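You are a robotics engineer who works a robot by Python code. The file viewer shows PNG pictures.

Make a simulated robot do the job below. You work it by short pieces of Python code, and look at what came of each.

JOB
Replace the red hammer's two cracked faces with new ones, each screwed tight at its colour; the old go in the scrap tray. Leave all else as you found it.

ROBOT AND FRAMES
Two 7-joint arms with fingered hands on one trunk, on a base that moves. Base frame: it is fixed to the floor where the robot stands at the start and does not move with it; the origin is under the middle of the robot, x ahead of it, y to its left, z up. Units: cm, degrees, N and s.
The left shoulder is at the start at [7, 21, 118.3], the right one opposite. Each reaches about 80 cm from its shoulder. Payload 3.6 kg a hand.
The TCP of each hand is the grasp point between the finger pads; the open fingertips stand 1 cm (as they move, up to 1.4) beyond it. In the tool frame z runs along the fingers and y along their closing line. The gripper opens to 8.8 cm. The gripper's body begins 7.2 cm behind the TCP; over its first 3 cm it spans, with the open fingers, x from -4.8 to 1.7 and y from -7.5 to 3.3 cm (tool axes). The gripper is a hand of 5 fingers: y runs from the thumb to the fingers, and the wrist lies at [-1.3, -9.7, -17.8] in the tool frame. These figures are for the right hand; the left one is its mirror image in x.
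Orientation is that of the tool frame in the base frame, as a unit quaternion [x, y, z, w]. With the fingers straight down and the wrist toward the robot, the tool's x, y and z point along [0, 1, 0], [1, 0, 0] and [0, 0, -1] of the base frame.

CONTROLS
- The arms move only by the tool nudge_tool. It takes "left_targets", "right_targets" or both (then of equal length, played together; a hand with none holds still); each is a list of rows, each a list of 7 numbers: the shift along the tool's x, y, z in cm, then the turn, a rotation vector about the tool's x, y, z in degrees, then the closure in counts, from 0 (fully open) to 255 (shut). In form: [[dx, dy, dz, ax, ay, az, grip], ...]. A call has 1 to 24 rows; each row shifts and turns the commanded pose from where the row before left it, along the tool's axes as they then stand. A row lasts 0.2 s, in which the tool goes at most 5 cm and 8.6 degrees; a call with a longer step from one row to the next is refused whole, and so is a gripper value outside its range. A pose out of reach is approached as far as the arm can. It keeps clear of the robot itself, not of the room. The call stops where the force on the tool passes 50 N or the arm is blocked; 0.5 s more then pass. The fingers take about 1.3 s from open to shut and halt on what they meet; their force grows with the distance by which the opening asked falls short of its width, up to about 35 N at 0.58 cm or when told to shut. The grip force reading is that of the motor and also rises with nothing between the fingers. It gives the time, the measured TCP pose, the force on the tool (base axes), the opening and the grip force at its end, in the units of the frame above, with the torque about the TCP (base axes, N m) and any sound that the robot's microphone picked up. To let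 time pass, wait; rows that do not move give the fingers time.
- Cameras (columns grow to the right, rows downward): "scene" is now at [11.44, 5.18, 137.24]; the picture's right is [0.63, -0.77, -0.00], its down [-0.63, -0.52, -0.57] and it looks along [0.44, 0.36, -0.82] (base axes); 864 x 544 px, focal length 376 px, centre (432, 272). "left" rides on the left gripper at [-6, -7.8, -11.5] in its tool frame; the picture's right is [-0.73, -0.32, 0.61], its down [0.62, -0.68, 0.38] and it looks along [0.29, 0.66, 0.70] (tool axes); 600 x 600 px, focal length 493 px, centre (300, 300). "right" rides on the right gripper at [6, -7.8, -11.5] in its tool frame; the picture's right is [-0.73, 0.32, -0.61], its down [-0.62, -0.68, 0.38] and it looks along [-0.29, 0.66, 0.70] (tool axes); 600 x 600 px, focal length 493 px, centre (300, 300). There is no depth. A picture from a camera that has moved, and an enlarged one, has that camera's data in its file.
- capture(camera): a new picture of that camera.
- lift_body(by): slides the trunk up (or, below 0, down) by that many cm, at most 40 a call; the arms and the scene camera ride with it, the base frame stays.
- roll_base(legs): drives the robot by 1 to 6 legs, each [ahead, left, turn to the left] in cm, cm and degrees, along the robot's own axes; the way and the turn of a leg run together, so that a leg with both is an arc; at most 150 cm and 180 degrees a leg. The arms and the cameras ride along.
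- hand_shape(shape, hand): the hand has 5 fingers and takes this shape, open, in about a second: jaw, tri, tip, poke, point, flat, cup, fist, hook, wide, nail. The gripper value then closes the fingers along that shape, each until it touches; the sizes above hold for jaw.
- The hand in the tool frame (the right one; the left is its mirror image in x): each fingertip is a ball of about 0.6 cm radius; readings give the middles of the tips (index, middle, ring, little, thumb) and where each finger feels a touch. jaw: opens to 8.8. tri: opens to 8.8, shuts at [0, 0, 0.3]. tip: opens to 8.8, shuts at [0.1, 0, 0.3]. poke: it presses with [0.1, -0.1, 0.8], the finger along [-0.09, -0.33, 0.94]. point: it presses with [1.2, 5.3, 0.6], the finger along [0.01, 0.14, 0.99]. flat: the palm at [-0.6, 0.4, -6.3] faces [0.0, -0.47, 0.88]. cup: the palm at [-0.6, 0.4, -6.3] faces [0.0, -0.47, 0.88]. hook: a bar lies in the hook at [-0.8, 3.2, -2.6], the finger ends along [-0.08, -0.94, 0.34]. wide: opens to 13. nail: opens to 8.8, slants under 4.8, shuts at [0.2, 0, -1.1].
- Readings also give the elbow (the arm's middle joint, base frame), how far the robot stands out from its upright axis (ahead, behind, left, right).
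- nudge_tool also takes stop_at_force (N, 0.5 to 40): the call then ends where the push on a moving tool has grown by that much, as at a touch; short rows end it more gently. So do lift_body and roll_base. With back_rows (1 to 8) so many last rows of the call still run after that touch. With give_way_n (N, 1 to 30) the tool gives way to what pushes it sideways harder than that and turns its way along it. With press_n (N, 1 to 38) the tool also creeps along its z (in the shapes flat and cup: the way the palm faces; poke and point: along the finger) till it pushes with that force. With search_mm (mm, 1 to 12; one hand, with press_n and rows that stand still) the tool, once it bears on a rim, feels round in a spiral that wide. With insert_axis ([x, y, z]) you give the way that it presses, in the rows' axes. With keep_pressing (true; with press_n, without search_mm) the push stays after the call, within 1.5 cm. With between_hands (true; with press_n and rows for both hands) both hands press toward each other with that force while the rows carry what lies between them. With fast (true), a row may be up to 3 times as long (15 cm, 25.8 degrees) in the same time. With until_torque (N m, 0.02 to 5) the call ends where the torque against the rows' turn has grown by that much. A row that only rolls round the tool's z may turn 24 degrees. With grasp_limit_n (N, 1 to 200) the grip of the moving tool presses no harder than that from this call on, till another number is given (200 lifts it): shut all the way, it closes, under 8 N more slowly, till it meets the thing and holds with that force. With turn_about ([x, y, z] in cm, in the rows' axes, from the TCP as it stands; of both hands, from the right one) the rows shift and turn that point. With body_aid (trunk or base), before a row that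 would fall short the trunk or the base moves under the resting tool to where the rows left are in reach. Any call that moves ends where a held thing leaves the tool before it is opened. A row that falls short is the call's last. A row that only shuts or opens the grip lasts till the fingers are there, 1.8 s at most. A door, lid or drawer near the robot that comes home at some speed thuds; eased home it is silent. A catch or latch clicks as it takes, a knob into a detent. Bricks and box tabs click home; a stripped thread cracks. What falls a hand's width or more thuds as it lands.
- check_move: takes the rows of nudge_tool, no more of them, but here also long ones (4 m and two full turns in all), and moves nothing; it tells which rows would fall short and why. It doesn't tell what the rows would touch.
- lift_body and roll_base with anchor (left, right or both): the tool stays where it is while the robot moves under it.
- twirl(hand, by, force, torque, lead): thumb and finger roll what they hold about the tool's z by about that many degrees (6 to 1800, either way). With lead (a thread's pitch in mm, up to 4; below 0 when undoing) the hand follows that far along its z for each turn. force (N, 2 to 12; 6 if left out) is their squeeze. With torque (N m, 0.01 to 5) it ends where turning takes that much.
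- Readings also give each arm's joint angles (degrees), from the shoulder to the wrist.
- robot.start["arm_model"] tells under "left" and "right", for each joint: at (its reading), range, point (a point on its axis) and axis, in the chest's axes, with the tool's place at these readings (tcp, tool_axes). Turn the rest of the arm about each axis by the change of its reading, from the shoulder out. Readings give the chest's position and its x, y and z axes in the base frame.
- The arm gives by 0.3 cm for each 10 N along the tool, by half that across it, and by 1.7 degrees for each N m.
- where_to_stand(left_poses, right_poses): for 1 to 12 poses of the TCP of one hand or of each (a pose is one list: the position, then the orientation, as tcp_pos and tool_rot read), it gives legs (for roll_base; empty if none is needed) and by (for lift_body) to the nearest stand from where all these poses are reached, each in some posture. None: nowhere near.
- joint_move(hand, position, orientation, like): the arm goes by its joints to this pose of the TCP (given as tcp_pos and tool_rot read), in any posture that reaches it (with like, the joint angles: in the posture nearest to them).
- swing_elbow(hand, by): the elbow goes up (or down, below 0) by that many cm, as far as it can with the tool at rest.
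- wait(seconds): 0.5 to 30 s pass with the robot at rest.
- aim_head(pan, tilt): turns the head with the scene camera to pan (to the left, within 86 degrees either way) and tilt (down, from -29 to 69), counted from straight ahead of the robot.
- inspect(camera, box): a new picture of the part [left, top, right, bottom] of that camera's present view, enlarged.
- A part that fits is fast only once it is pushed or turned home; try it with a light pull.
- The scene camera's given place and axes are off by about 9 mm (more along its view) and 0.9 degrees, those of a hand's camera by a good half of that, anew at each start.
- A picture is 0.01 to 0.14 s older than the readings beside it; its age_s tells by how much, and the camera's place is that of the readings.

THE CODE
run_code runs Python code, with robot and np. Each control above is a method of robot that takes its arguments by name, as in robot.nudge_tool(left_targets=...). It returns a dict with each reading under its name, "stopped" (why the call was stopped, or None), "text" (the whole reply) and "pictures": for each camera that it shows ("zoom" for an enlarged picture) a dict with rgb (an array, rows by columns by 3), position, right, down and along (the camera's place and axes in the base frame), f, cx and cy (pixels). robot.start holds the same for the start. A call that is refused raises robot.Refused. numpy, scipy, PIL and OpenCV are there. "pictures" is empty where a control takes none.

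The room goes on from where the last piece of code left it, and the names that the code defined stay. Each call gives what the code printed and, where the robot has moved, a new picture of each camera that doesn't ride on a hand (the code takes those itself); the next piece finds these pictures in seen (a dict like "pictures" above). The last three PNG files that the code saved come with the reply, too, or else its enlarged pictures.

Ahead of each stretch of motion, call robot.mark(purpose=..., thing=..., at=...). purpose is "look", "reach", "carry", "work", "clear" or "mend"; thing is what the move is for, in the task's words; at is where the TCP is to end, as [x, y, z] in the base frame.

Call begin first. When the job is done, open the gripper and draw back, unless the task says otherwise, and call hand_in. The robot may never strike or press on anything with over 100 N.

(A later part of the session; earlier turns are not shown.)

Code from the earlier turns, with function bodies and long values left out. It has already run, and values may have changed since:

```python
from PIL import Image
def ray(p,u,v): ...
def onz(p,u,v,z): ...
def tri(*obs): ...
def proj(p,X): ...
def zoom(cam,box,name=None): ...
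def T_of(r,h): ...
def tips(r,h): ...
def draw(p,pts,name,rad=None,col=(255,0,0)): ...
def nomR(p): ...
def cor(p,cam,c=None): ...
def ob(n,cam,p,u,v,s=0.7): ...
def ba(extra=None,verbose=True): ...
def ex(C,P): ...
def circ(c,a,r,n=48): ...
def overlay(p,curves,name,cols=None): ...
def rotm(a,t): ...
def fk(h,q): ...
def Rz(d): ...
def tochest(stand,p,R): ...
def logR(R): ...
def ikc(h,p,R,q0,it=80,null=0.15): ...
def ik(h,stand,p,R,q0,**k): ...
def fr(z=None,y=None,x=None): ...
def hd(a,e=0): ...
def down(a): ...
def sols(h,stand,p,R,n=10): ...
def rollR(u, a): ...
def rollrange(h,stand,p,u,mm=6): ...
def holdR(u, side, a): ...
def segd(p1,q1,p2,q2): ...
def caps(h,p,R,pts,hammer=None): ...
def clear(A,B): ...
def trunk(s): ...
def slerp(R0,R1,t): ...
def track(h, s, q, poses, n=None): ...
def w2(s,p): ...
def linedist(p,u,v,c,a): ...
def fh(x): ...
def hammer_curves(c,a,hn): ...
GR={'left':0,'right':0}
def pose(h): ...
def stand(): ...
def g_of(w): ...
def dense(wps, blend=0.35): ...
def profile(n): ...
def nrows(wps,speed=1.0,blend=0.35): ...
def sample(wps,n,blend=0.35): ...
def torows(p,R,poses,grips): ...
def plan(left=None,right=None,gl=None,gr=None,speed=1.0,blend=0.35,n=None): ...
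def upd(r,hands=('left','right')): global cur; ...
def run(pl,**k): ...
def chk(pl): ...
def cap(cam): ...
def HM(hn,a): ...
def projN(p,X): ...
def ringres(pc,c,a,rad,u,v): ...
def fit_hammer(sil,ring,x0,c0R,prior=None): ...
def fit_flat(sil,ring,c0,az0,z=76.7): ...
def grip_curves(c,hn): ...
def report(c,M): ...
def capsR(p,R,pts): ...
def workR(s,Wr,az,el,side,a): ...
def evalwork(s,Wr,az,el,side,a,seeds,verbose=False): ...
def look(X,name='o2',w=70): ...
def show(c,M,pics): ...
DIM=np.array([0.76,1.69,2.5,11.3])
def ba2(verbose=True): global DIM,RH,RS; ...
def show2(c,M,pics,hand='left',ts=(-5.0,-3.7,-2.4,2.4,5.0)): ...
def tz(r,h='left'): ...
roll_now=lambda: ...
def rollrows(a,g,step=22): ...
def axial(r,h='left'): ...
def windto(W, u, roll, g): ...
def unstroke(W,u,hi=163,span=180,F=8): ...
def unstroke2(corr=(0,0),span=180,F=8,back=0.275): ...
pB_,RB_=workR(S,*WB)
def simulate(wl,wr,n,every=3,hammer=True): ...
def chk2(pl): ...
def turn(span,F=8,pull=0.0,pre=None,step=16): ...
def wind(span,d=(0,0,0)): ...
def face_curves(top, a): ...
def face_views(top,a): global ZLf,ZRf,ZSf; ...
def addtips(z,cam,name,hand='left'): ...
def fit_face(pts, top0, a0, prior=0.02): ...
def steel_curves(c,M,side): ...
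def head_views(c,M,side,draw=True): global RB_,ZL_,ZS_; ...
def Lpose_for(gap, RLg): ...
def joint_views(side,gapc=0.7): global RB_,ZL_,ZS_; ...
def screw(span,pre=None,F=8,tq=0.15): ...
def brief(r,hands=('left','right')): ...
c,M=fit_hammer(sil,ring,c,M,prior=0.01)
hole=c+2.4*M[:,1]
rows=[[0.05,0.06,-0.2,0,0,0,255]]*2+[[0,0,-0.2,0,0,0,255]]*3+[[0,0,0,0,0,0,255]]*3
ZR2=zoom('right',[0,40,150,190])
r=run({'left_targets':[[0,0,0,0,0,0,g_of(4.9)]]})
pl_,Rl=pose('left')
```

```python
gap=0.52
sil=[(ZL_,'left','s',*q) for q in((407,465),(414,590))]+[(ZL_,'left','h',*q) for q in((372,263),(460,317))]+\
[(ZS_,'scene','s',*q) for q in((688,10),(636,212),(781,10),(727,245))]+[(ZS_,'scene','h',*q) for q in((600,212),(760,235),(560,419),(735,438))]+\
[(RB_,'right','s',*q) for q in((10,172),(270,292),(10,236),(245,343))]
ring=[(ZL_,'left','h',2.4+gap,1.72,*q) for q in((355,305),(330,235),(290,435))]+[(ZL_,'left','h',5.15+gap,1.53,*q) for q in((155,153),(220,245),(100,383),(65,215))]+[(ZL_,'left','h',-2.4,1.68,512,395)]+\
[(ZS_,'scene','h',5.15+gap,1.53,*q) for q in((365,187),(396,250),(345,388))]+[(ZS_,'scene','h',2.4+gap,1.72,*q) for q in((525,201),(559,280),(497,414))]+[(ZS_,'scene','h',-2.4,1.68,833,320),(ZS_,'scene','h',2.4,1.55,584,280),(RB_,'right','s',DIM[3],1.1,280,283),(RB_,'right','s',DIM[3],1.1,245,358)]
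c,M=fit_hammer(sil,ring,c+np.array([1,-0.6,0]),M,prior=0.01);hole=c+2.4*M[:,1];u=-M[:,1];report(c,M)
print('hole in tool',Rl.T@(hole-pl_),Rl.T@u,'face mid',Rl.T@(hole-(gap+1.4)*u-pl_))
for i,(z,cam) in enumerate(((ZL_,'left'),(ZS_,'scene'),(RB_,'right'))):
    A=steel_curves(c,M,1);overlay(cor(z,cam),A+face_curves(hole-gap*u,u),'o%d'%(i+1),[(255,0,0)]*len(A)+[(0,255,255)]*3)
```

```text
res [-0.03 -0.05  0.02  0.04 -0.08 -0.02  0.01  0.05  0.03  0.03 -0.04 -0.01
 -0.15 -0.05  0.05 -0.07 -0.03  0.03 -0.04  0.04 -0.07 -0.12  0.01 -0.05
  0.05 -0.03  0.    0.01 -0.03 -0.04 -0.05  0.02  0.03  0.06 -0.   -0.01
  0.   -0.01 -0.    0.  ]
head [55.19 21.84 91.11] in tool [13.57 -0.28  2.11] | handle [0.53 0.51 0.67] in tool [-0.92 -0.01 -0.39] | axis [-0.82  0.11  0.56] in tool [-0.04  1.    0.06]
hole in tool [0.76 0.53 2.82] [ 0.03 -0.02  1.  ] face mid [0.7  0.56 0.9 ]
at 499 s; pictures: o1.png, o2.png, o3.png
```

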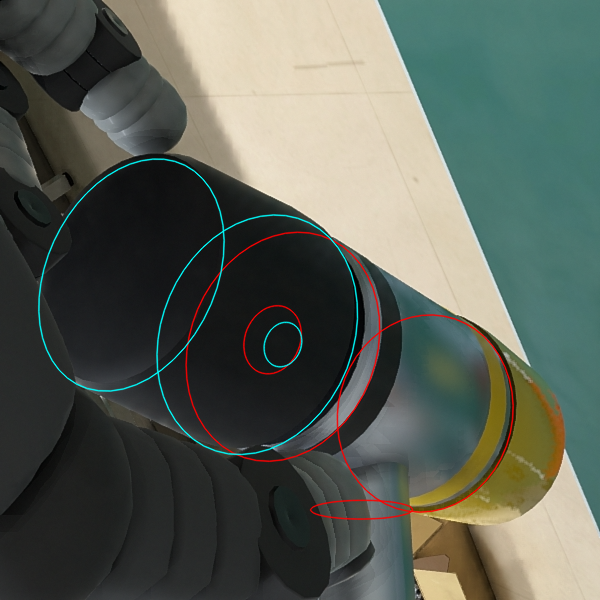

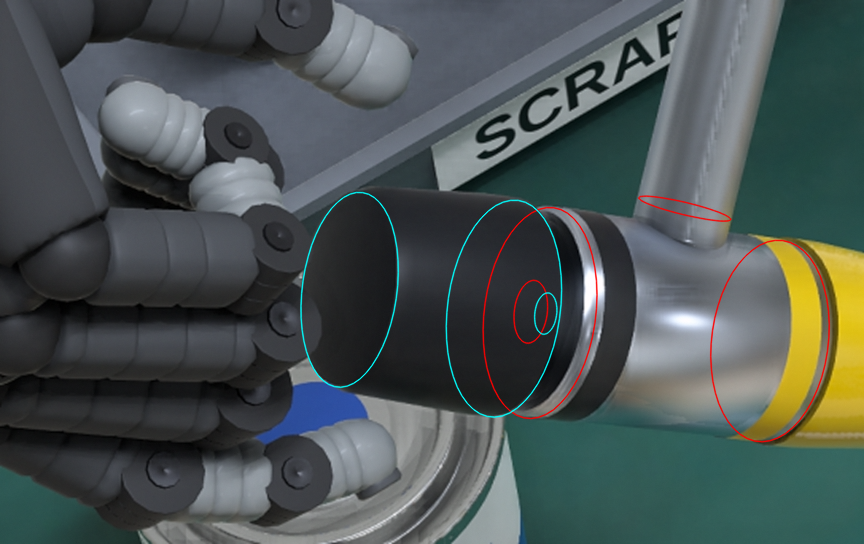

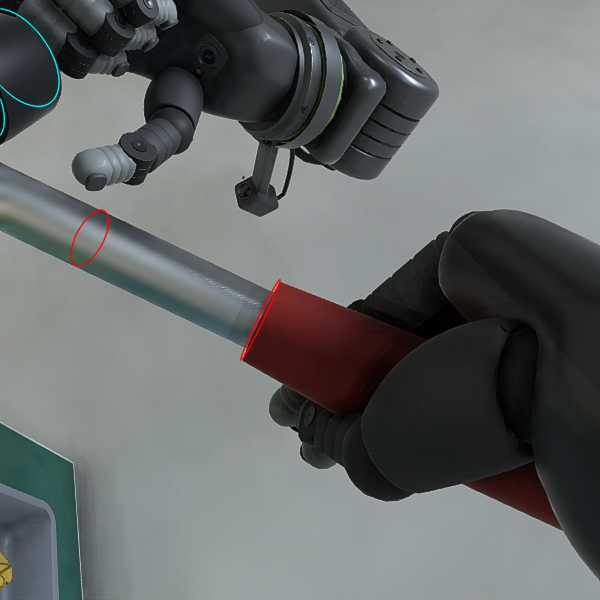

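```python
Rref=rollR(u,0);pl_,Rl=pose('left');a_=roll_now();print(a_)
g=g_of(4.9)
pt=hole-(gap+1.62)*u
first=torows(pl_,Rl,[(pt,rollR(u,a_))],[g]);print(first)
r=run({'left_targets':first+rollrows(-66-a_,g)})
pl_,Rl=pose('left');print('hole in tool',Rl.T@(hole-pl_),Rl.T@u,axial(r),roll_now())
def jv(gap):
    global ZL_,ZS_,RB_
    b=cap('left');uu=np.clip(proj(cor(b,'left'),hole-0.7*u),130,470);ZL_=zoom('left',[uu[0]-130,uu[1]-130,uu[0]+130,uu[1]+130])
    ZS_=look(hole-0.3*u,None,45);RB_=cap('right')
    for i,(z,cam) in enumerate(((ZL_,'left'),(ZS_,'scene'),(RB_,'right'))):
        A=steel_curves(c,M,1);z2=dict(cor(z,cam));z2['rgb']=(255*(z['rgb']/255.)**0.7).astype(np.uint8)
        overlay(z2,A+face_curves(hole-gap*u,u),'o%d'%(i+1),[(255,0,0)]*len(A)+[(0,255,255)]*3)
jv(gap)
```

```text
120.32918388375388
[[0.69, 0.5592, 0.6772, 0.8928, 1.8963, -0.0158, 113]]
t 501.8 stopped None
  left [51.43, 22.3, 93.66] F [0.3, 0.2, -0.7] T [-0.03, -0.01, -0.04] gap 4.79 ff 0.0 q [38, 60, -72, 129, 159, 31, -50]
  > right_touch: [[0.74, 0.86, -3.33], -, -, [-4.17, 0.97, -5.43], [0.14, -1.53, -3.31]]
hole in tool [-0.02  0.03  2.16] [-0. -0.  1.] [0.48 0.05 0.62] -66.3579338276366
at 502 s; pictures: scene, o1.png, o2.png, o3.png
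```

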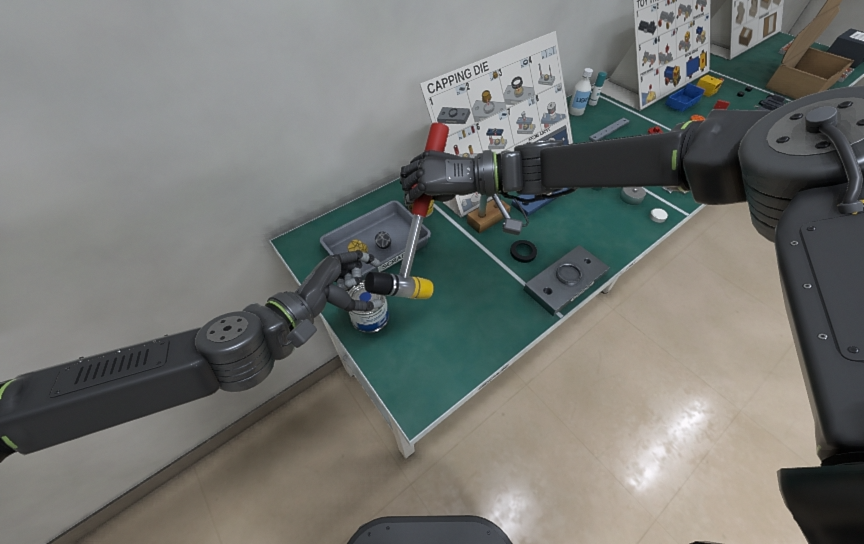

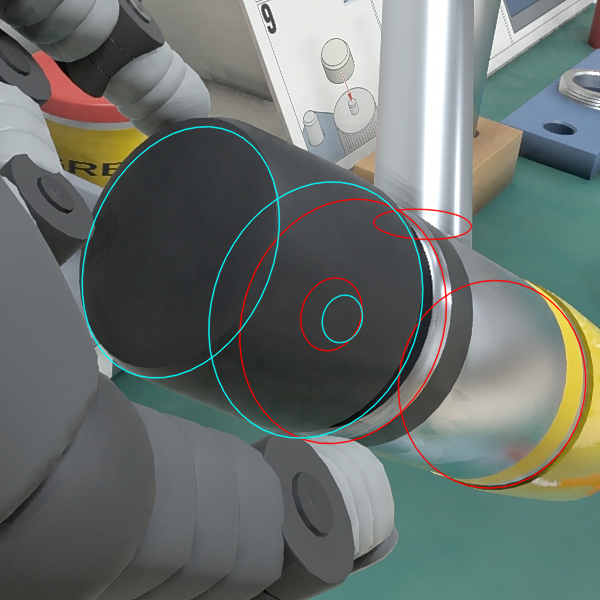

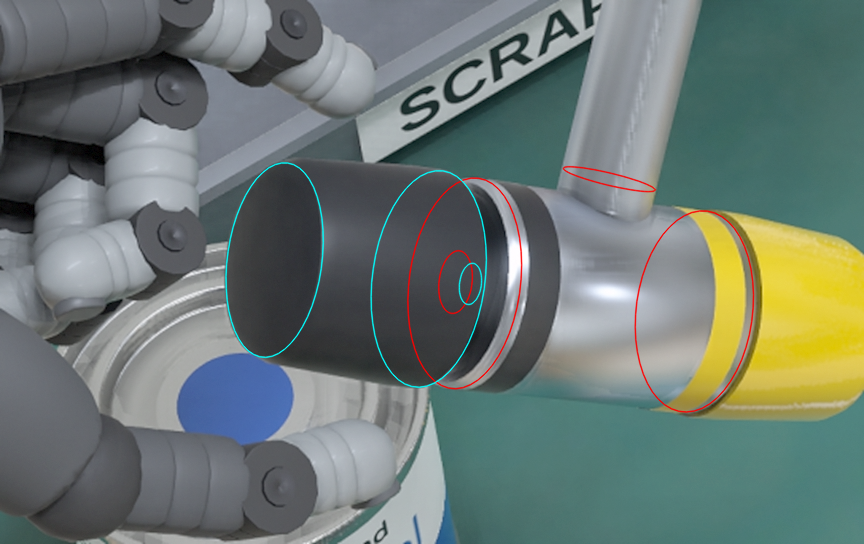

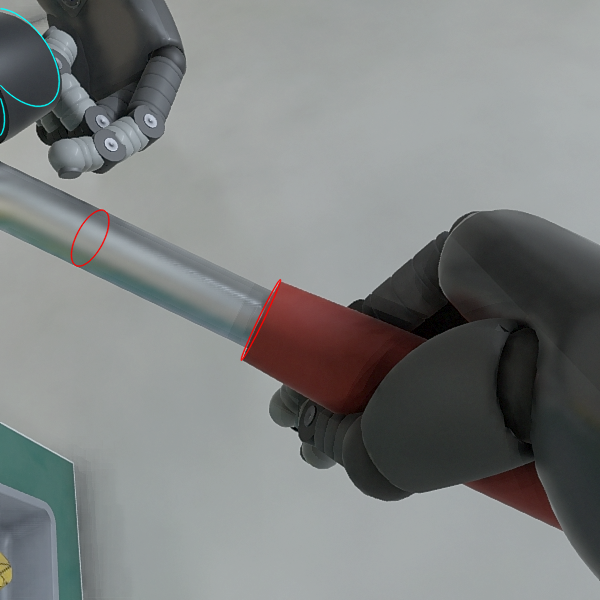

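```python
tot=185
r,t_=screw(180,pre=[-0.06,0.03,0,0,0,0],tq=0.12);tot+=t_;print(tot)
gap=0.45;jv(gap)
```

```text
t 503.4 stopped None
  left [51.49, 22.41, 93.75] F [1.0, 0.3, -0.3] T [0.01, -0.02, 0.0] gap 3.2 ff 7.8 q [38, 60, -72, 129, 160, 31, -50]
  > left_touch: [[0.05, 1.63, 0.36], -, -, -, [0.0, -1.68, 0.35]]
  > right_touch: [[0.71, 0.92, -3.34], -, -, [-4.1, 0.99, -5.51], [0.06, -1.51, -3.35]]
t 506.7 stopped None
  left [51.5, 22.37, 93.75] F [-0.63, -1.27, -0.47] T [-0.08, 0.01, -0.02] gap 3.07 ff 7.8 q [63, 46, -71, 98, 118, -75, -159]
  > left_touch: [[0.05, 1.65, 0.34], -, -, -, [0.03, -1.54, 0.17]]
  > right_touch: [[0.71, 0.86, -3.33], -, -, [-4.14, 1.08, -5.57], [0.19, -1.48, -3.31]]
   turned 180 tips [0.02, 2.02, 0.29] [0.04, -2.14, 0.26] F tool [-0.05  1.49 -0.12] tz -0.055
364.7846193840633
at 507 s; pictures: scene, o1.png, o2.png, o3.png
```

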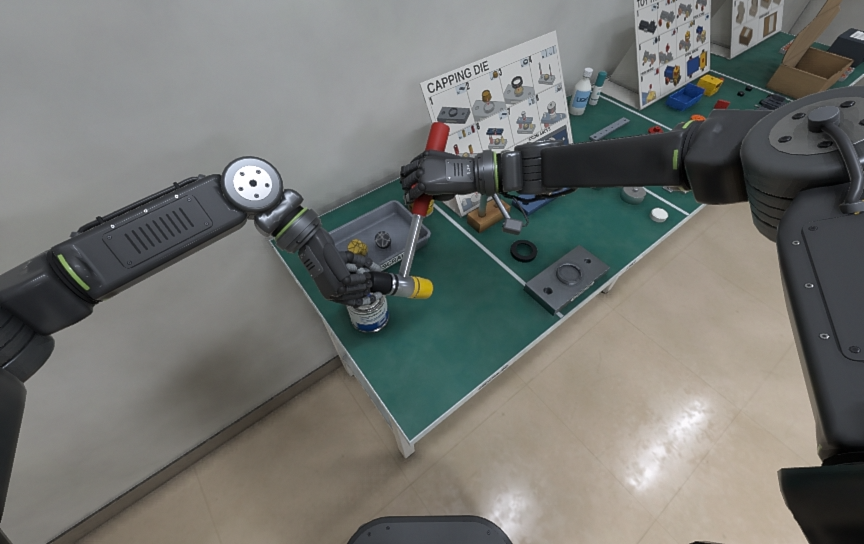

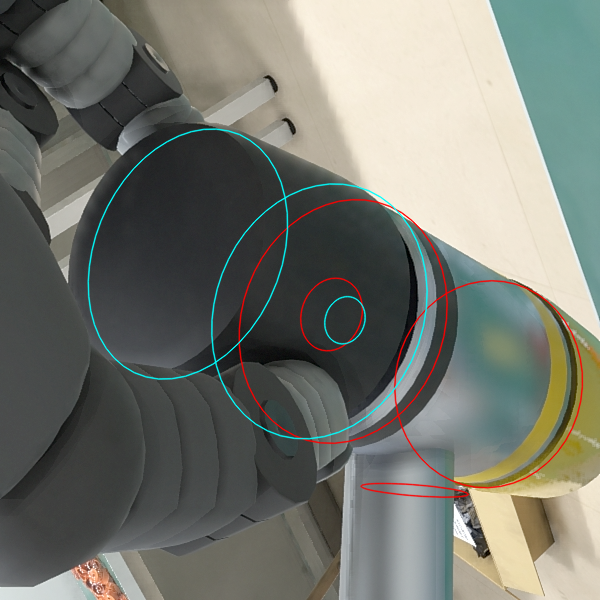

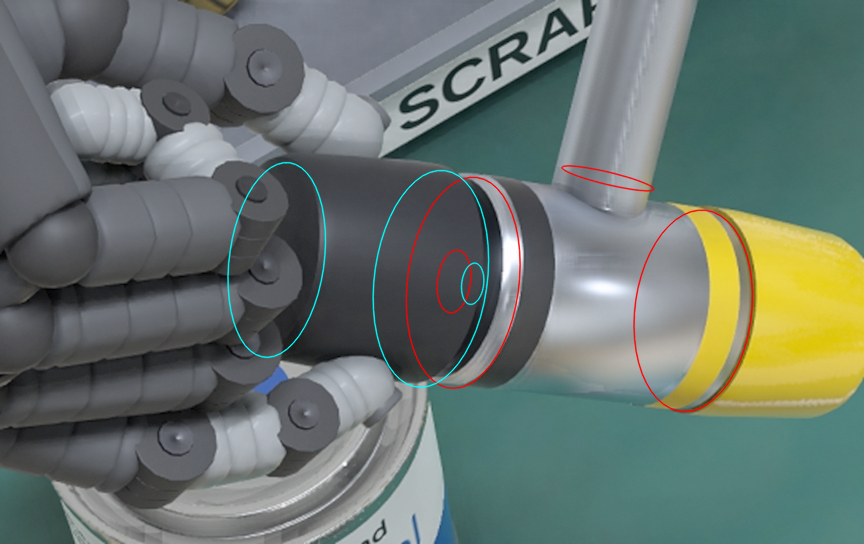

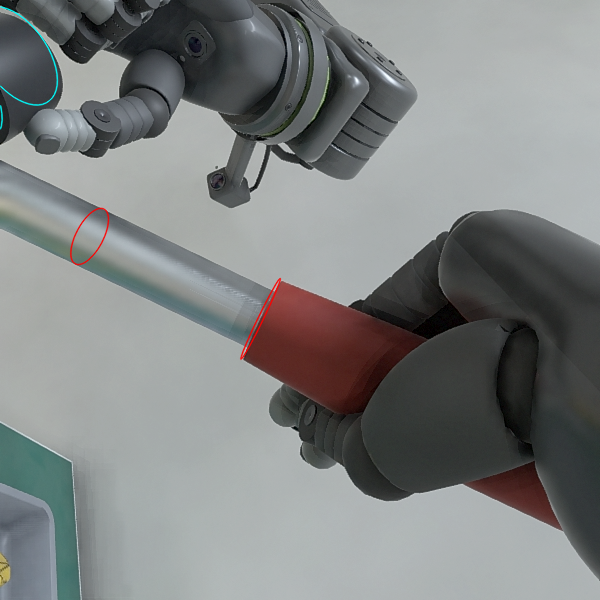

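```python
for k in range(3):
    F=axial(r);a_=roll_now()
    r=wind(-66-a_,(float(0.04*F[0]),float(0.04*F[1]),0.075))
    r,t_=screw(180,tq=0.12);tot+=t_;print('total',round(tot))
    if r['stopped'] or r['left_finger_gap']<2.3 or np.linalg.norm(axial(r))>5:break
gap=0.6-tot/360*0.15;jv(gap)
```

```text
t 509.5 stopped None
  left [51.58, 22.33, 93.68] F [0.2, 0.5, -0.2] T [0.01, 0.01, -0.03] gap 4.71 ff 0.1 q [38, 60, -72, 129, 160, 31, -51]
  > right_touch: [[0.76, 0.77, -3.33], -, -, [-4.09, 0.95, -5.52], [0.09, -1.51, -3.4]]
t 511.3 stopped None
  left [51.54, 22.3, 93.67] F [-0.12, -0.13, 0.06] T [0.0, -0.02, 0.01] gap 2.99 ff 4.9 q [38, 60, -72, 129, 160, 30, -51]
  > left_touch: [[-0.09, 1.43, 0.27], -, -, -, [-0.08, -1.8, 0.37]]
  > right_touch: [[0.8, 0.9, -3.31], -, -, [-4.09, 1.04, -5.56], [0.08, -1.44, -3.41]]
t 514.6 stopped None
  left [51.54, 22.33, 93.63] F [0.69, -2.14, 1.58] T [-0.06, -0.03, 0.04] gap 2.59 ff 8.1 q [62, 45, -71, 98, 118, -75, -159]
  > left_touch: [[0.02, 1.43, 0.37], -, -, -, [0.02, -1.69, 0.32]]
  > right_touch: [[0.7, 0.75, -3.34], -, -, [-4.05, 1.0, -5.49], [0.09, -1.49, -3.32]]
   turned 180 tips [-0.05, 1.84, 0.28] [0.06, -2.04, 0.22] F tool [ 2.51  1.11 -0.1 ] tz -0.068
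total 545
t 517.4 stopped None
  left [51.71, 22.13, 93.69] F [0.3, 0.6, 0.0] T [0.0, 0.0, -0.02] gap 4.78 ff 0.1 q [37, 60, -72, 129, 160, 31, -51]
  > right_touch: [[0.78, 0.75, -3.4], -, -, [-4.27, 1.04, -5.54], [0.09, -1.54, -3.42]]
t 519.2 stopped None
  left [51.71, 22.17, 93.71] F [-0.07, 0.09, -0.04] T [0.05, -0.03, -0.01] gap 2.72 ff 3.8 q [37, 60, -72, 129, 160, 31, -51]
  > left_touch: [[-0.07, 1.21, 0.38], -, -, -, [-0.11, -2.01, 0.34]]
  > right_touch: [[0.84, 0.81, -3.51], -, -, [-4.17, 1.0, -5.44], [0.1, -1.47, -3.38]]
t 521.3 stopped stopped in row 9 (left hand): the held thing left the tool; the commanded pose is now the measured one
  left [51.7, 22.48, 93.75] F [4.5, 3.5, 3.8] T [-0.05, 0.0, 0.03] gap 1.71 ff 8.3 q [15, 35, -23, 101, 122, -56, -94]
  > left_touch: [[-0.44, 0.93, 0.26], -, -, -, [-0.52, -0.77, 0.1]]
  > right_touch: [[0.77, 0.8, -3.53], -, -, [-4.12, 1.09, -5.55], [0.13, -1.78, -4.08]]
   turned 84 tips [-0.1, 1.13, 0.32] [0.0, -0.96, 0.07] F tool [5.51 3.9  1.19] tz -0.058
total 629
at 521 s; pictures: scene, o1.png, o2.png, o3.png
```

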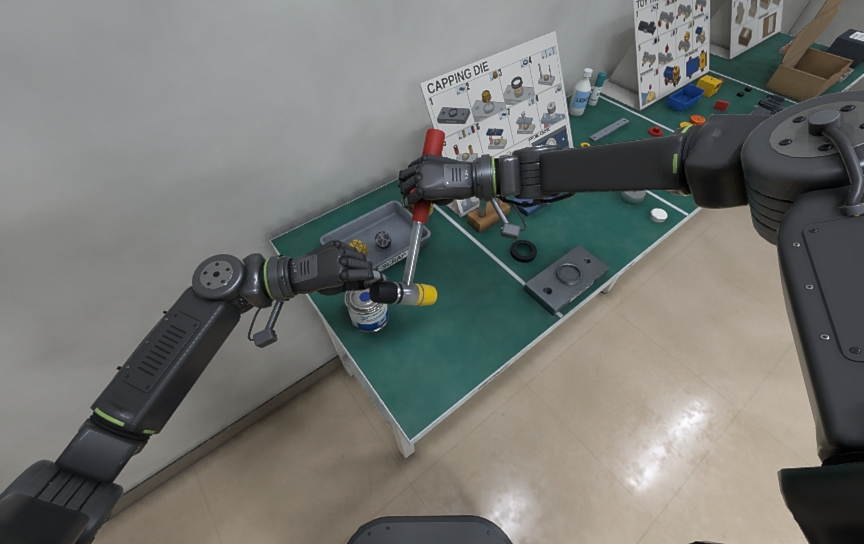

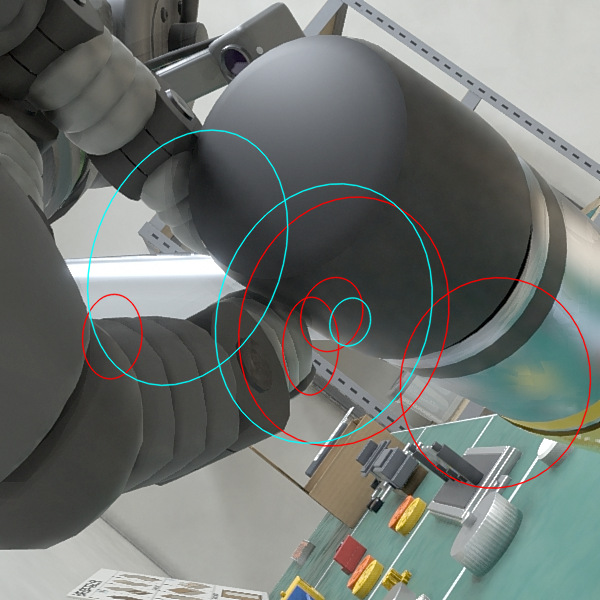

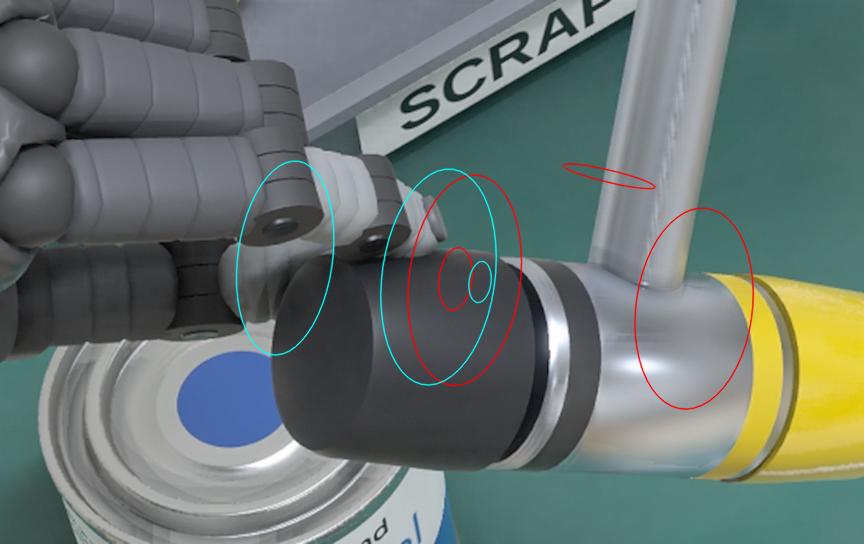

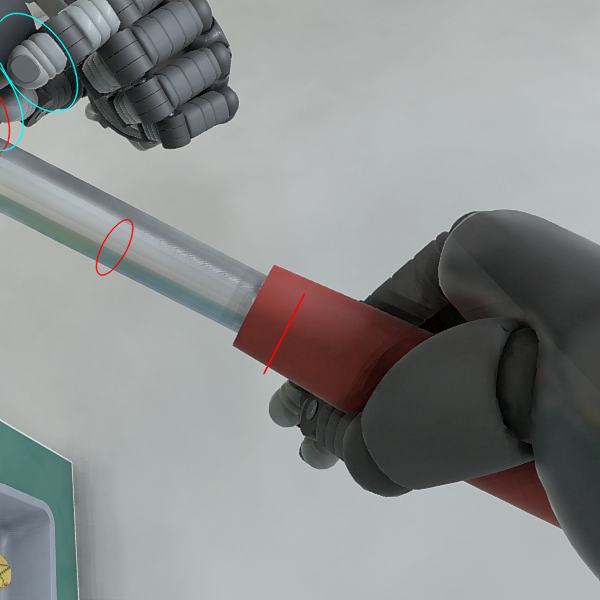

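```python
pl_,Rl=pose('left')
robot.mark(purpose='mend',thing='new black face',at=pl_.round(1).tolist())
r=run({'left_targets':[[0,0,0,0,0,0,g_of(5.2)],[0,0,0,0,0,0,g_of(5.2)]]})
print(r['right_fingertips'],r['right_finger_gap'],r['right_finger_force'],r.get('right_mean force'),r['right_ft_torque'])
jv(gap)
```

```text
t 523.2 stopped None
  left [51.87, 22.49, 93.61] F [0.75, 0.89, 0.59] T [0.0, 0.02, 0.02] gap 5.11 ff 0.0 q [15, 35, -23, 101, 122, -56, -94]
  > right_touch: [[0.77, 0.92, -3.76], -, -, [-4.06, 0.99, -5.46], [0.15, -1.64, -3.8]]
[[0.47, -0.25, 0.08], [-0.81, -0.99, -0.29], [-2.39, 0.12, -0.27], [-3.51, -0.14, -1.2], [-0.01, 0.08, -0.15]] 0.0 34.6 [-0.8, -0.9, -5.52] [0.28, 0.0, -0.01]
at 523 s; pictures: scene, o1.png, o2.png, o3.png
```

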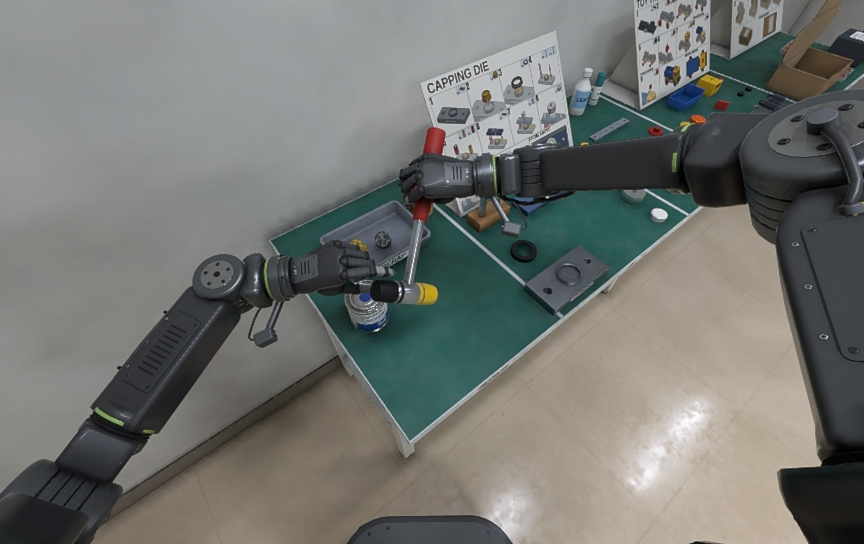

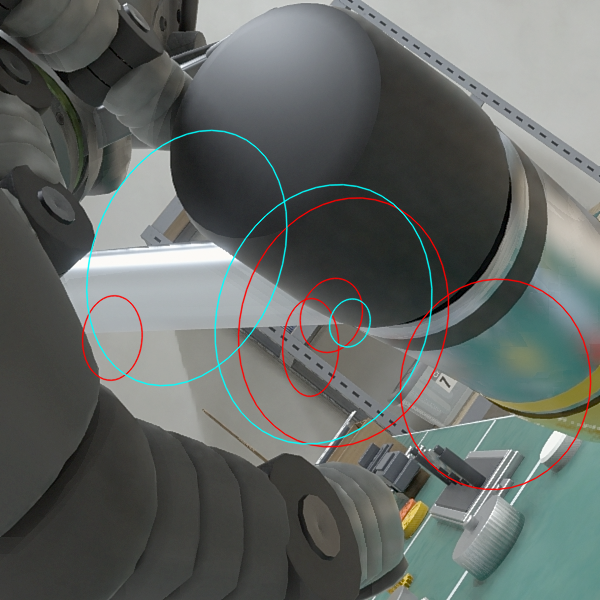

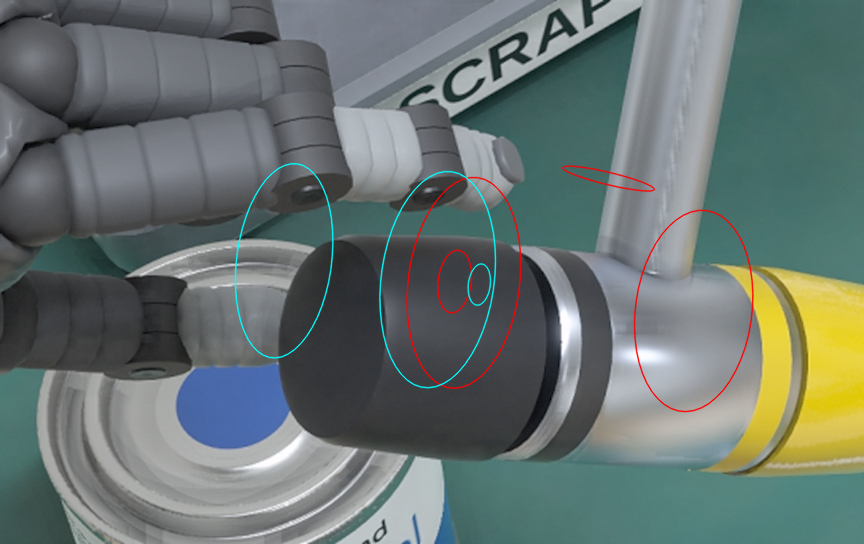

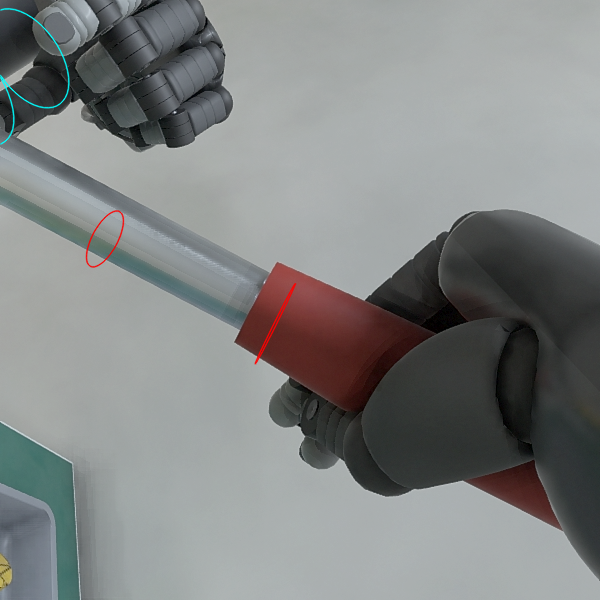

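```python
gap=0.37
sil=[(ZL_,'left','s',*q) for q in((150,245),(150,331),(220,329))]+[(ZL_,'left','h',*q) for q in((540,172),(590,232),(410,351),(490,402))]+\
[(ZS_,'scene','s',*q) for q in((638,10),(597,250),(741,10),(692,275))]+[(ZS_,'scene','h',*q) for q in((570,250),(715,265),(545,461),(705,470))]+\
[(RB_,'right','s',*q) for q in((20,139),(268,274),(10,212),(238,330))]
ring=[(ZL_,'left','h',2.4+gap,1.72,*q) for q in((511,200),(495,125),(400,327))]+[(ZL_,'left','h',5.15+gap,1.53,*q) for q in((300,3),(381,85),(170,170),(240,237))]+\
[(ZS_,'scene','h',5.15+gap,1.53,*q) for q in((335,240),(384,320),(280,350),(325,440))]+[(ZS_,'scene','h',2.4+gap,1.72,*q) for q in((505,245),(546,340),(480,459))]+[(ZS_,'scene','h',-2.4,1.68,804,350),(ZS_,'scene','h',2.4,1.55,562,330),(RB_,'right','s',DIM[3],1.1,276,263),(RB_,'right','s',DIM[3],1.1,236,342)]
c,M=fit_hammer(sil,ring,c+np.array([0,-1.5,0]),M,prior=0.01);hole=c+2.4*M[:,1];u=-M[:,1];report(c,M)
pl_,Rl=pose('left');print('hole in tool',Rl.T@(hole-pl_),Rl.T@u,'face mid',Rl.T@(hole-(gap+1.4)*u-pl_))
p_,R_=pose('right');ct=R_.T@(c-p_);mt=R_.T@M
for x in (0.7,0.1,-0.8,-2.3,-4.1):
    t=(x-ct[0])/mt[0,0];print(x,'t',round(t,1),(ct+t*mt[:,0]).round(2))
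for i,(z,cam) in enumerate(((ZL_,'left'),(ZS_,'scene'))):
    A=steel_curves(c,M,1);overlay(cor(z,cam),A+face_curves(hole-gap*u,u),'o%d'%(i+1),[(255,0,0)]*len(A)+[(0,255,255)]*3)
z=look(p_+R_@[0,0,-3],None,55);z['rgb']=(255*(z['rgb']/255.)**0.6).astype(np.uint8);Image.fromarray(z['rgb']).save('o3.png')
```

```text
res [ 0.14 -0.1  -0.07  0.   -0.16 -0.12 -0.02  0.06  0.01  0.03  0.03 -0.
 -0.   -0.02 -0.01 -0.09 -0.08  0.15  0.06  0.08  0.07  0.02  0.02  0.
 -0.04 -0.08 -0.03 -0.13  0.    0.   -0.04 -0.08 -0.03 -0.05 -0.02  0.07
  0.15  0.   -0.    0.   -0.    0.    0.01]
head [55.33 20.33 91.12] in tool [14.31 -0.25  0.87] | handle [0.5  0.58 0.65] in tool [-0.95 -0.01 -0.31] | axis [-0.81  0.05  0.58] in tool [-0.01  1.    0.  ]
hole in tool [-1.73  0.68  2.04] [ 0.04 -0.03  1.  ] face mid [-1.8   0.74  0.28]
0.7 t 14.3 [ 0.7  -0.41 -3.62]
0.1 t 15.0 [ 0.1  -0.42 -3.82]
-0.8 t 15.9 [-0.8  -0.43 -4.12]
-2.3 t 17.5 [-2.3  -0.45 -4.61]
-4.1 t 19.4 [-4.1  -0.47 -5.21]
at 523 s; pictures: o1.png, o2.png, o3.png
```

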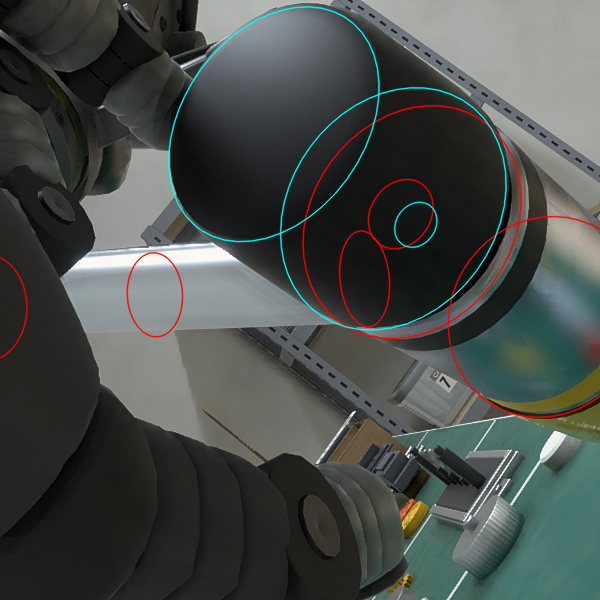

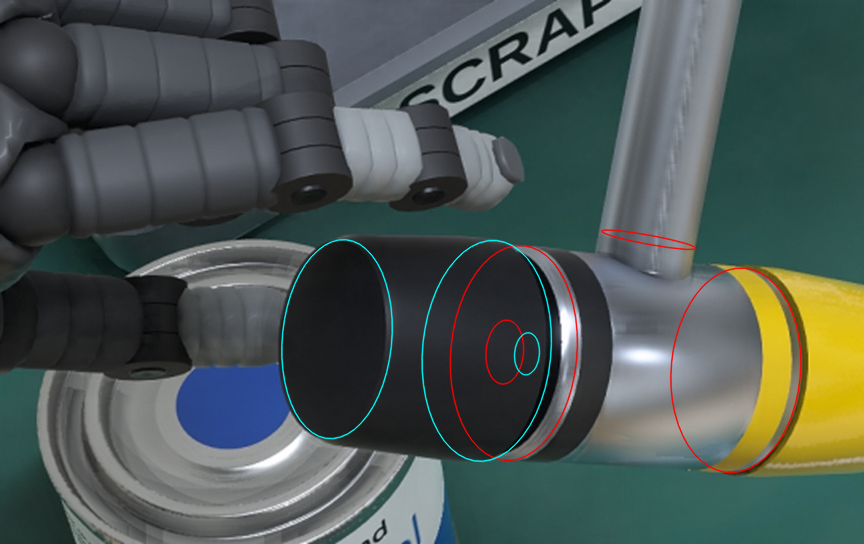

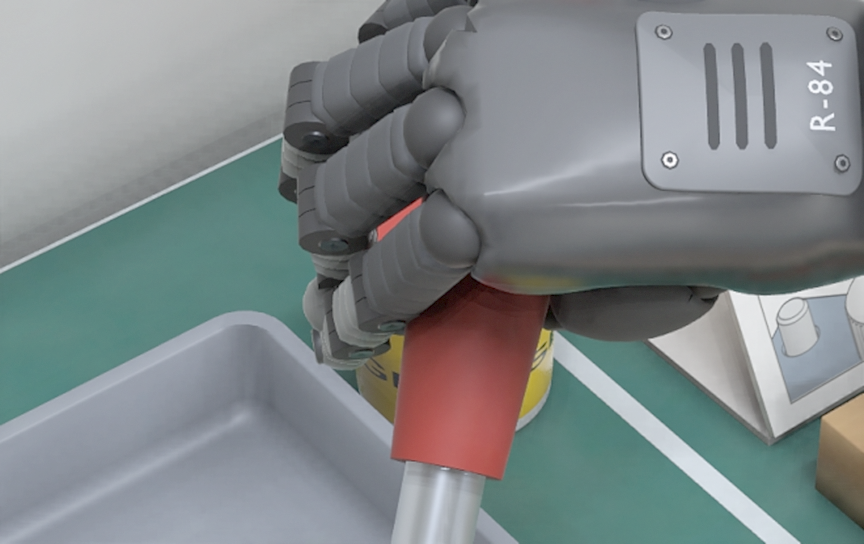

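```python
Rref=rollR(u,0);pl_,Rl=pose('left');a_=roll_now();print(a_)
g=g_of(5.6)
pt=hole-(gap+1.62)*u
pb=pt-2.6*u
robot.mark(purpose='mend',thing='new black face',at=pt.round(1).tolist())
first=torows(pl_,Rl,[(pl_+0.5*(pb-pl_),slerp(Rl,rollR(u,a_),0.5)),(pb,rollR(u,a_))],[g,g]);print(first)
r=run({'left_targets':first+rollrows(-66-a_,g)})
r=upd(robot.hand_shape(shape='tri',hand='left'),['left']);GR['left']=0
pl_,Rl=pose('left');print('hole in tool',Rl.T@(hole-pl_),Rl.T@u,axial(r),roll_now())
jv(gap)
```

```text
20.284209047845394
[[-0.9501, 0.4192, -1.2698, 0.9972, 1.0452, -0.0022, 93], [-0.9267, 0.3969, -1.294, 0.9972, 1.0452, -0.0022, 93]]
t 525.6 stopped None
  left [49.51, 20.56, 95.24] F [-0.5, 0.4, 0.6] T [0.0, 0.03, -0.05] gap 5.28 ff 0.1 q [38, 64, -74, 137, 160, 40, -50]
  > right_touch: [[0.78, 0.97, -3.68], -, -, [-4.1, 0.96, -5.5], [0.05, -1.63, -3.83]]
t 526.5 stopped None
  left [49.56, 20.55, 95.16] F [0.7, 0.3, -0.1] T [0.02, -0.01, 0.01] gap 7.85 ff 0.2 q [38, 64, -74, 137, 160, 40, -50]
  > right_touch: [[0.8, 0.92, -3.64], -, -, [-4.11, 1.03, -5.53], [0.1, -1.54, -3.82]]
hole in tool [-0.04  0.16  4.64] [0. 0. 1.] [-0.15  0.44  0.61] -66.12040105793746
at 527 s; pictures: scene, o1.png, o2.png, o3.png
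```

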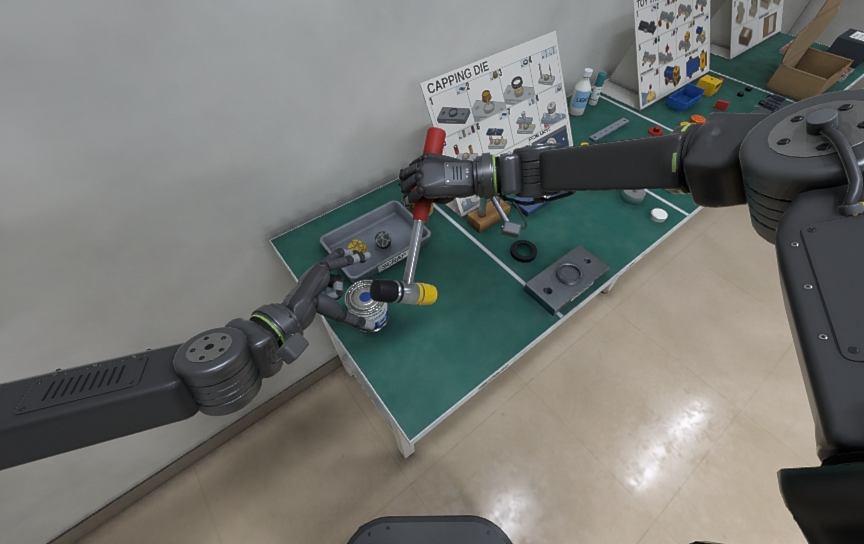

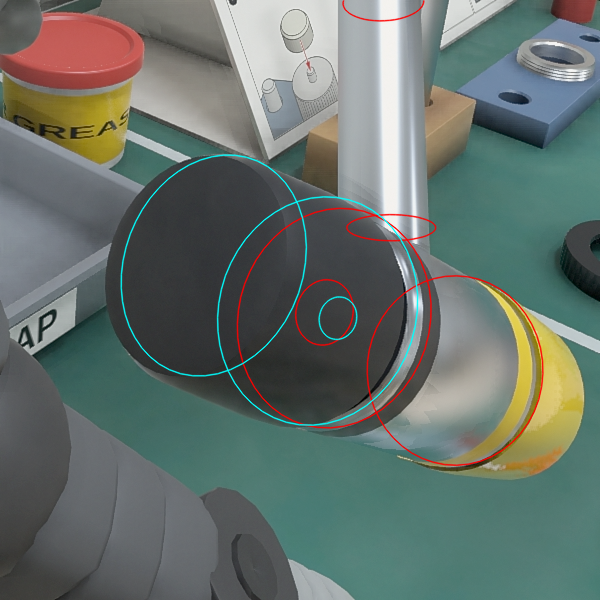

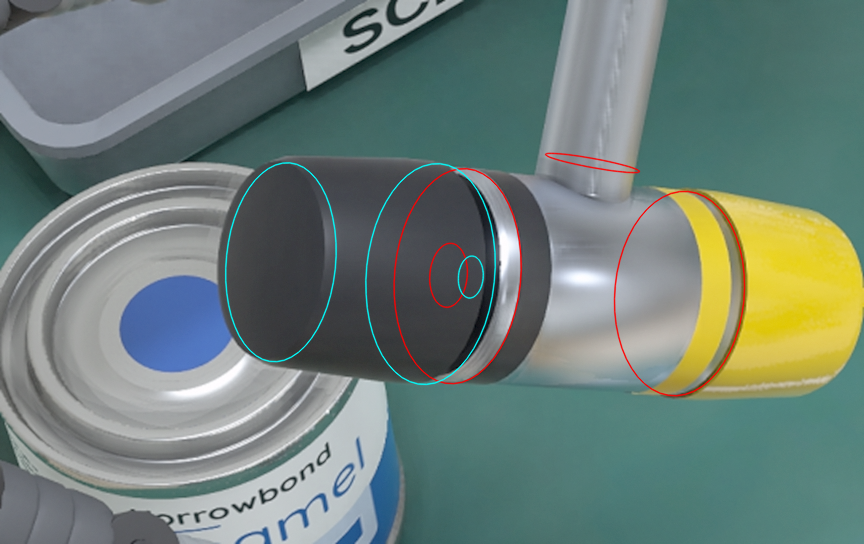

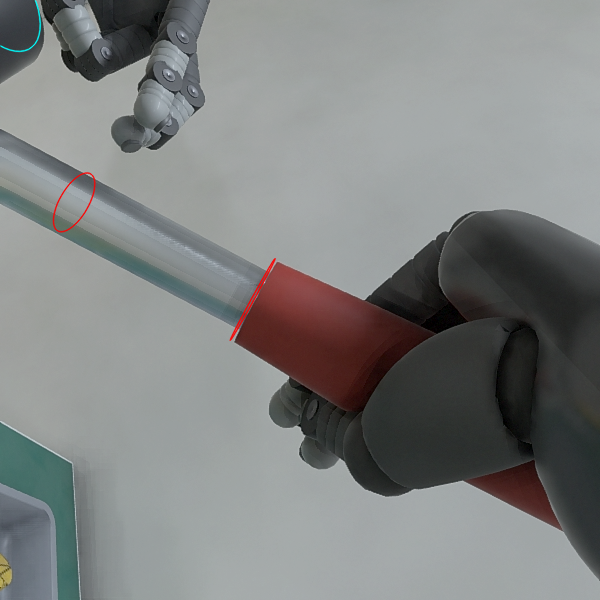

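```python
sil=[(ZL_,'left','s',*q) for q in((338,10),(338,195),(420,10),(429,240))]+[(ZL_,'left','h',*q) for q in((470,275),(400,456),(340,437))]+\
[(ZS_,'scene','s',*q) for q in((566,10),(535,172),(666,10),(632,197))]+[(ZS_,'scene','h',*q) for q in((500,173),(650,186),(480,383),(635,394))]+\
[(RB_,'right','s',*q) for q in((20,139),(268,274),(10,212),(238,330))]
ring=[(ZL_,'left','h',2.4+gap,1.72,*q) for q in((403,295),(380,222),(325,422))]+[(ZL_,'left','h',5.15+gap,1.53,*q) for q in((205,155),(106,290),(297,255),(170,378))]+[(ZL_,'left','h',-2.4,1.68,539,370)]+\
[(ZS_,'scene','h',5.15+gap,1.53,*q) for q in((280,156),(218,275),(328,250),(265,364))]+[(ZS_,'scene','h',2.4+gap,1.72,*q) for q in((430,163),(486,260),(420,382))]+[(ZS_,'scene','h',-2.4,1.68,743,290),(ZS_,'scene','h',2.4,1.55,497,260),(RB_,'right','s',DIM[3],1.1,276,263),(RB_,'right','s',DIM[3],1.1,236,342)]
c,M=fit_hammer(sil,ring,c,M,prior=0.01);hole=c+2.4*M[:,1];u=-M[:,1];report(c,M)
pl_,Rl=pose('left');print('hole in tool',Rl.T@(hole-pl_),Rl.T@u)
Rref=rollR(u,0);RLg=rollR(u,-66);pt=hole-(gap+1.62)*u-RLg@np.array([0,0.05,0])
robot.mark(purpose='work',thing='new black face',at=pt.round(1).tolist())
r=run(plan(left=[(pt,RLg)],gl=g_of(5.0),speed=0.3))
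pl_,Rl=pose('left');print('hole in tool',Rl.T@(hole-pl_),Rl.T@u,r['left_fingertips'])
jv(gap)
```

```text
res [-0.01  0.03  0.03  0.01  0.01  0.03 -0.01  0.02  0.03  0.03  0.05 -0.04
  0.    0.01  0.04  0.   -0.01  0.07 -0.   -0.03  0.06  0.02  0.01  0.04
  0.05  0.02  0.02  0.02  0.01 -0.01  0.06 -0.03 -0.02  0.01 -0.04 -0.05
  0.08  0.14 -0.    0.   -0.   -0.   -0.   -0.  ]
head [55.29 20.45 91.05] in tool [14.27 -0.26  1.  ] | handle [0.5  0.57 0.65] in tool [-0.95 -0.01 -0.32] | axis [-0.81  0.06  0.58] in tool [-0.02  1.    0.01]
hole in tool [0.1  0.25 4.64] [-0.01 -0.    1.  ]
t 527.9 stopped None
  left [51.62, 20.55, 93.59] F [-0.5, 0.4, -0.1] T [-0.03, -0.04, -0.03] gap 4.87 ff 0.1 q [37, 59, -75, 133, 158, 40, -51]
  > right_touch: [[0.74, 0.93, -3.69], -, -, [-4.1, 1.03, -5.51], [0.08, -1.51, -3.76]]
hole in tool [0.   0.16 2.06] [-0. -0.  1.] [[-0.68, 3.07, 0.23], [0.67, 3.14, 0.38], [2.09, -0.53, -4.74], [3.0, -0.64, -5.2], [-0.02, -2.91, 0.15]]
at 528 s; pictures: scene, o1.png, o2.png, o3.png
```

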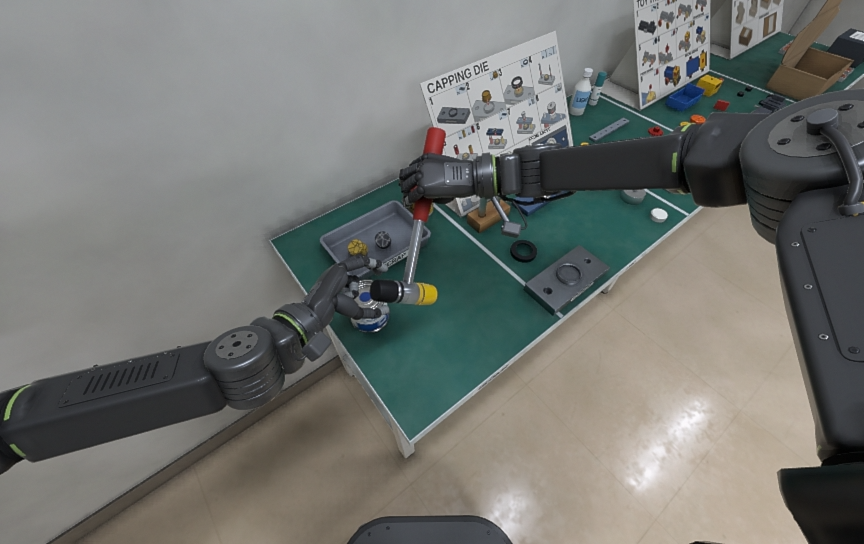

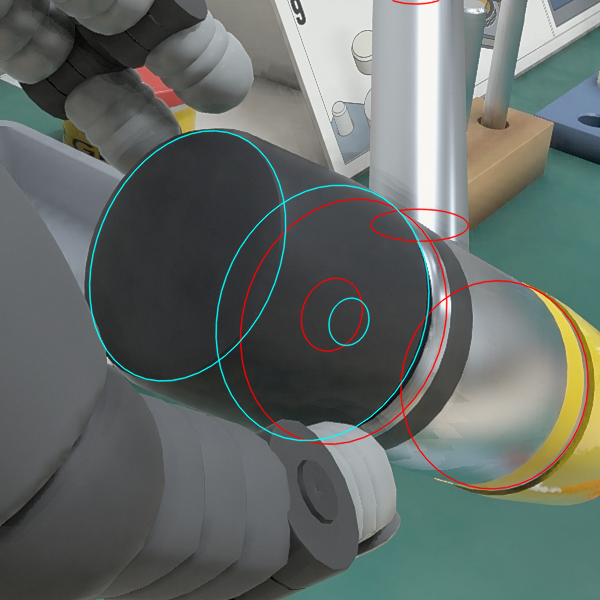

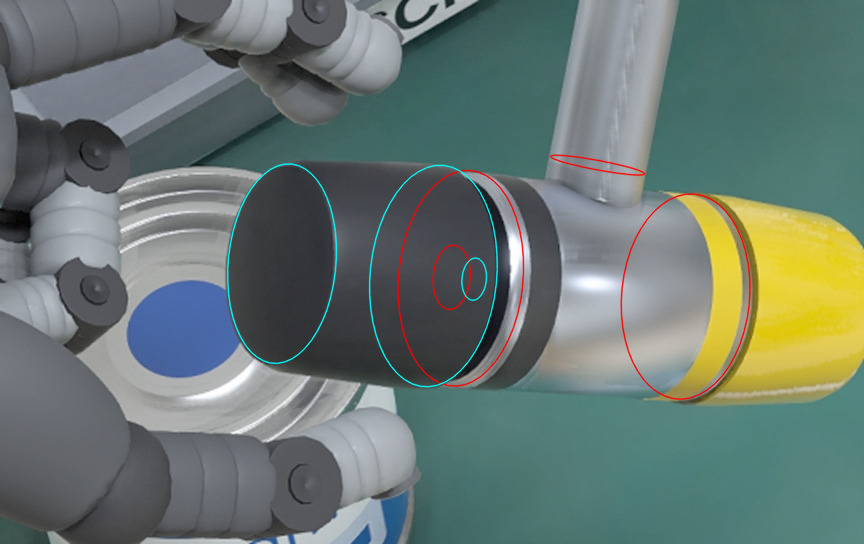

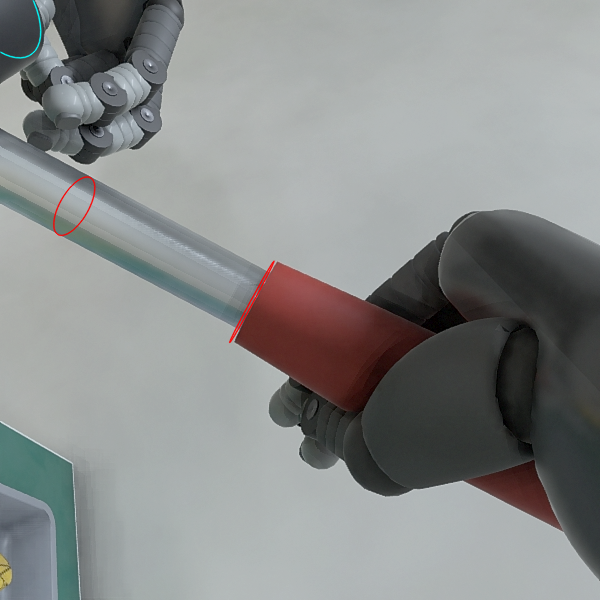

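```python
r,t_=screw(180,pre=[0,0.12,0.05,0,0,0],F=10,tq=0.12);tot+=t_;print(tot)
gap=0.3;jv(gap)
```

```text
t 529.7 stopped None
  left [51.73, 20.75, 93.66] F [-1.0, -0.7, 0.2] T [0.03, 0.0, 0.01] gap 2.65 ff 10.6 q [38, 59, -75, 133, 159, 40, -51]
  > left_touch: [[-0.53, 1.44, 0.41], [0.59, 1.31, 0.35], -, -, [-0.01, -1.97, 0.24]]
  > right_touch: [[0.82, 0.95, -3.67], -, -, [-4.05, 1.03, -5.59], [0.02, -1.57, -3.76]]
t 533.1 stopped None
  left [51.66, 20.77, 93.64] F [-2.58, -1.95, -1.78] T [-0.01, 0.0, -0.03] gap 2.38 ff 9.8 q [58, 46, -66, 103, 113, -74, -152]
  > left_touch: [[-0.6, 1.41, 0.34], [0.78, 1.42, 0.47], -, -, [0.02, -1.66, 0.25]]
  > right_touch: [[0.79, 0.85, -3.74], -, -, [-4.1, 0.98, -5.6], [0.06, -1.58, -3.82]]
   turned 180 tips [-0.8, 1.66, 0.49] [-0.1, -2.26, 0.15] F tool [-1.75  3.12 -0.92] tz 0.009
808.5219883644522
at 533 s; pictures: scene, o1.png, o2.png, o3.png
```

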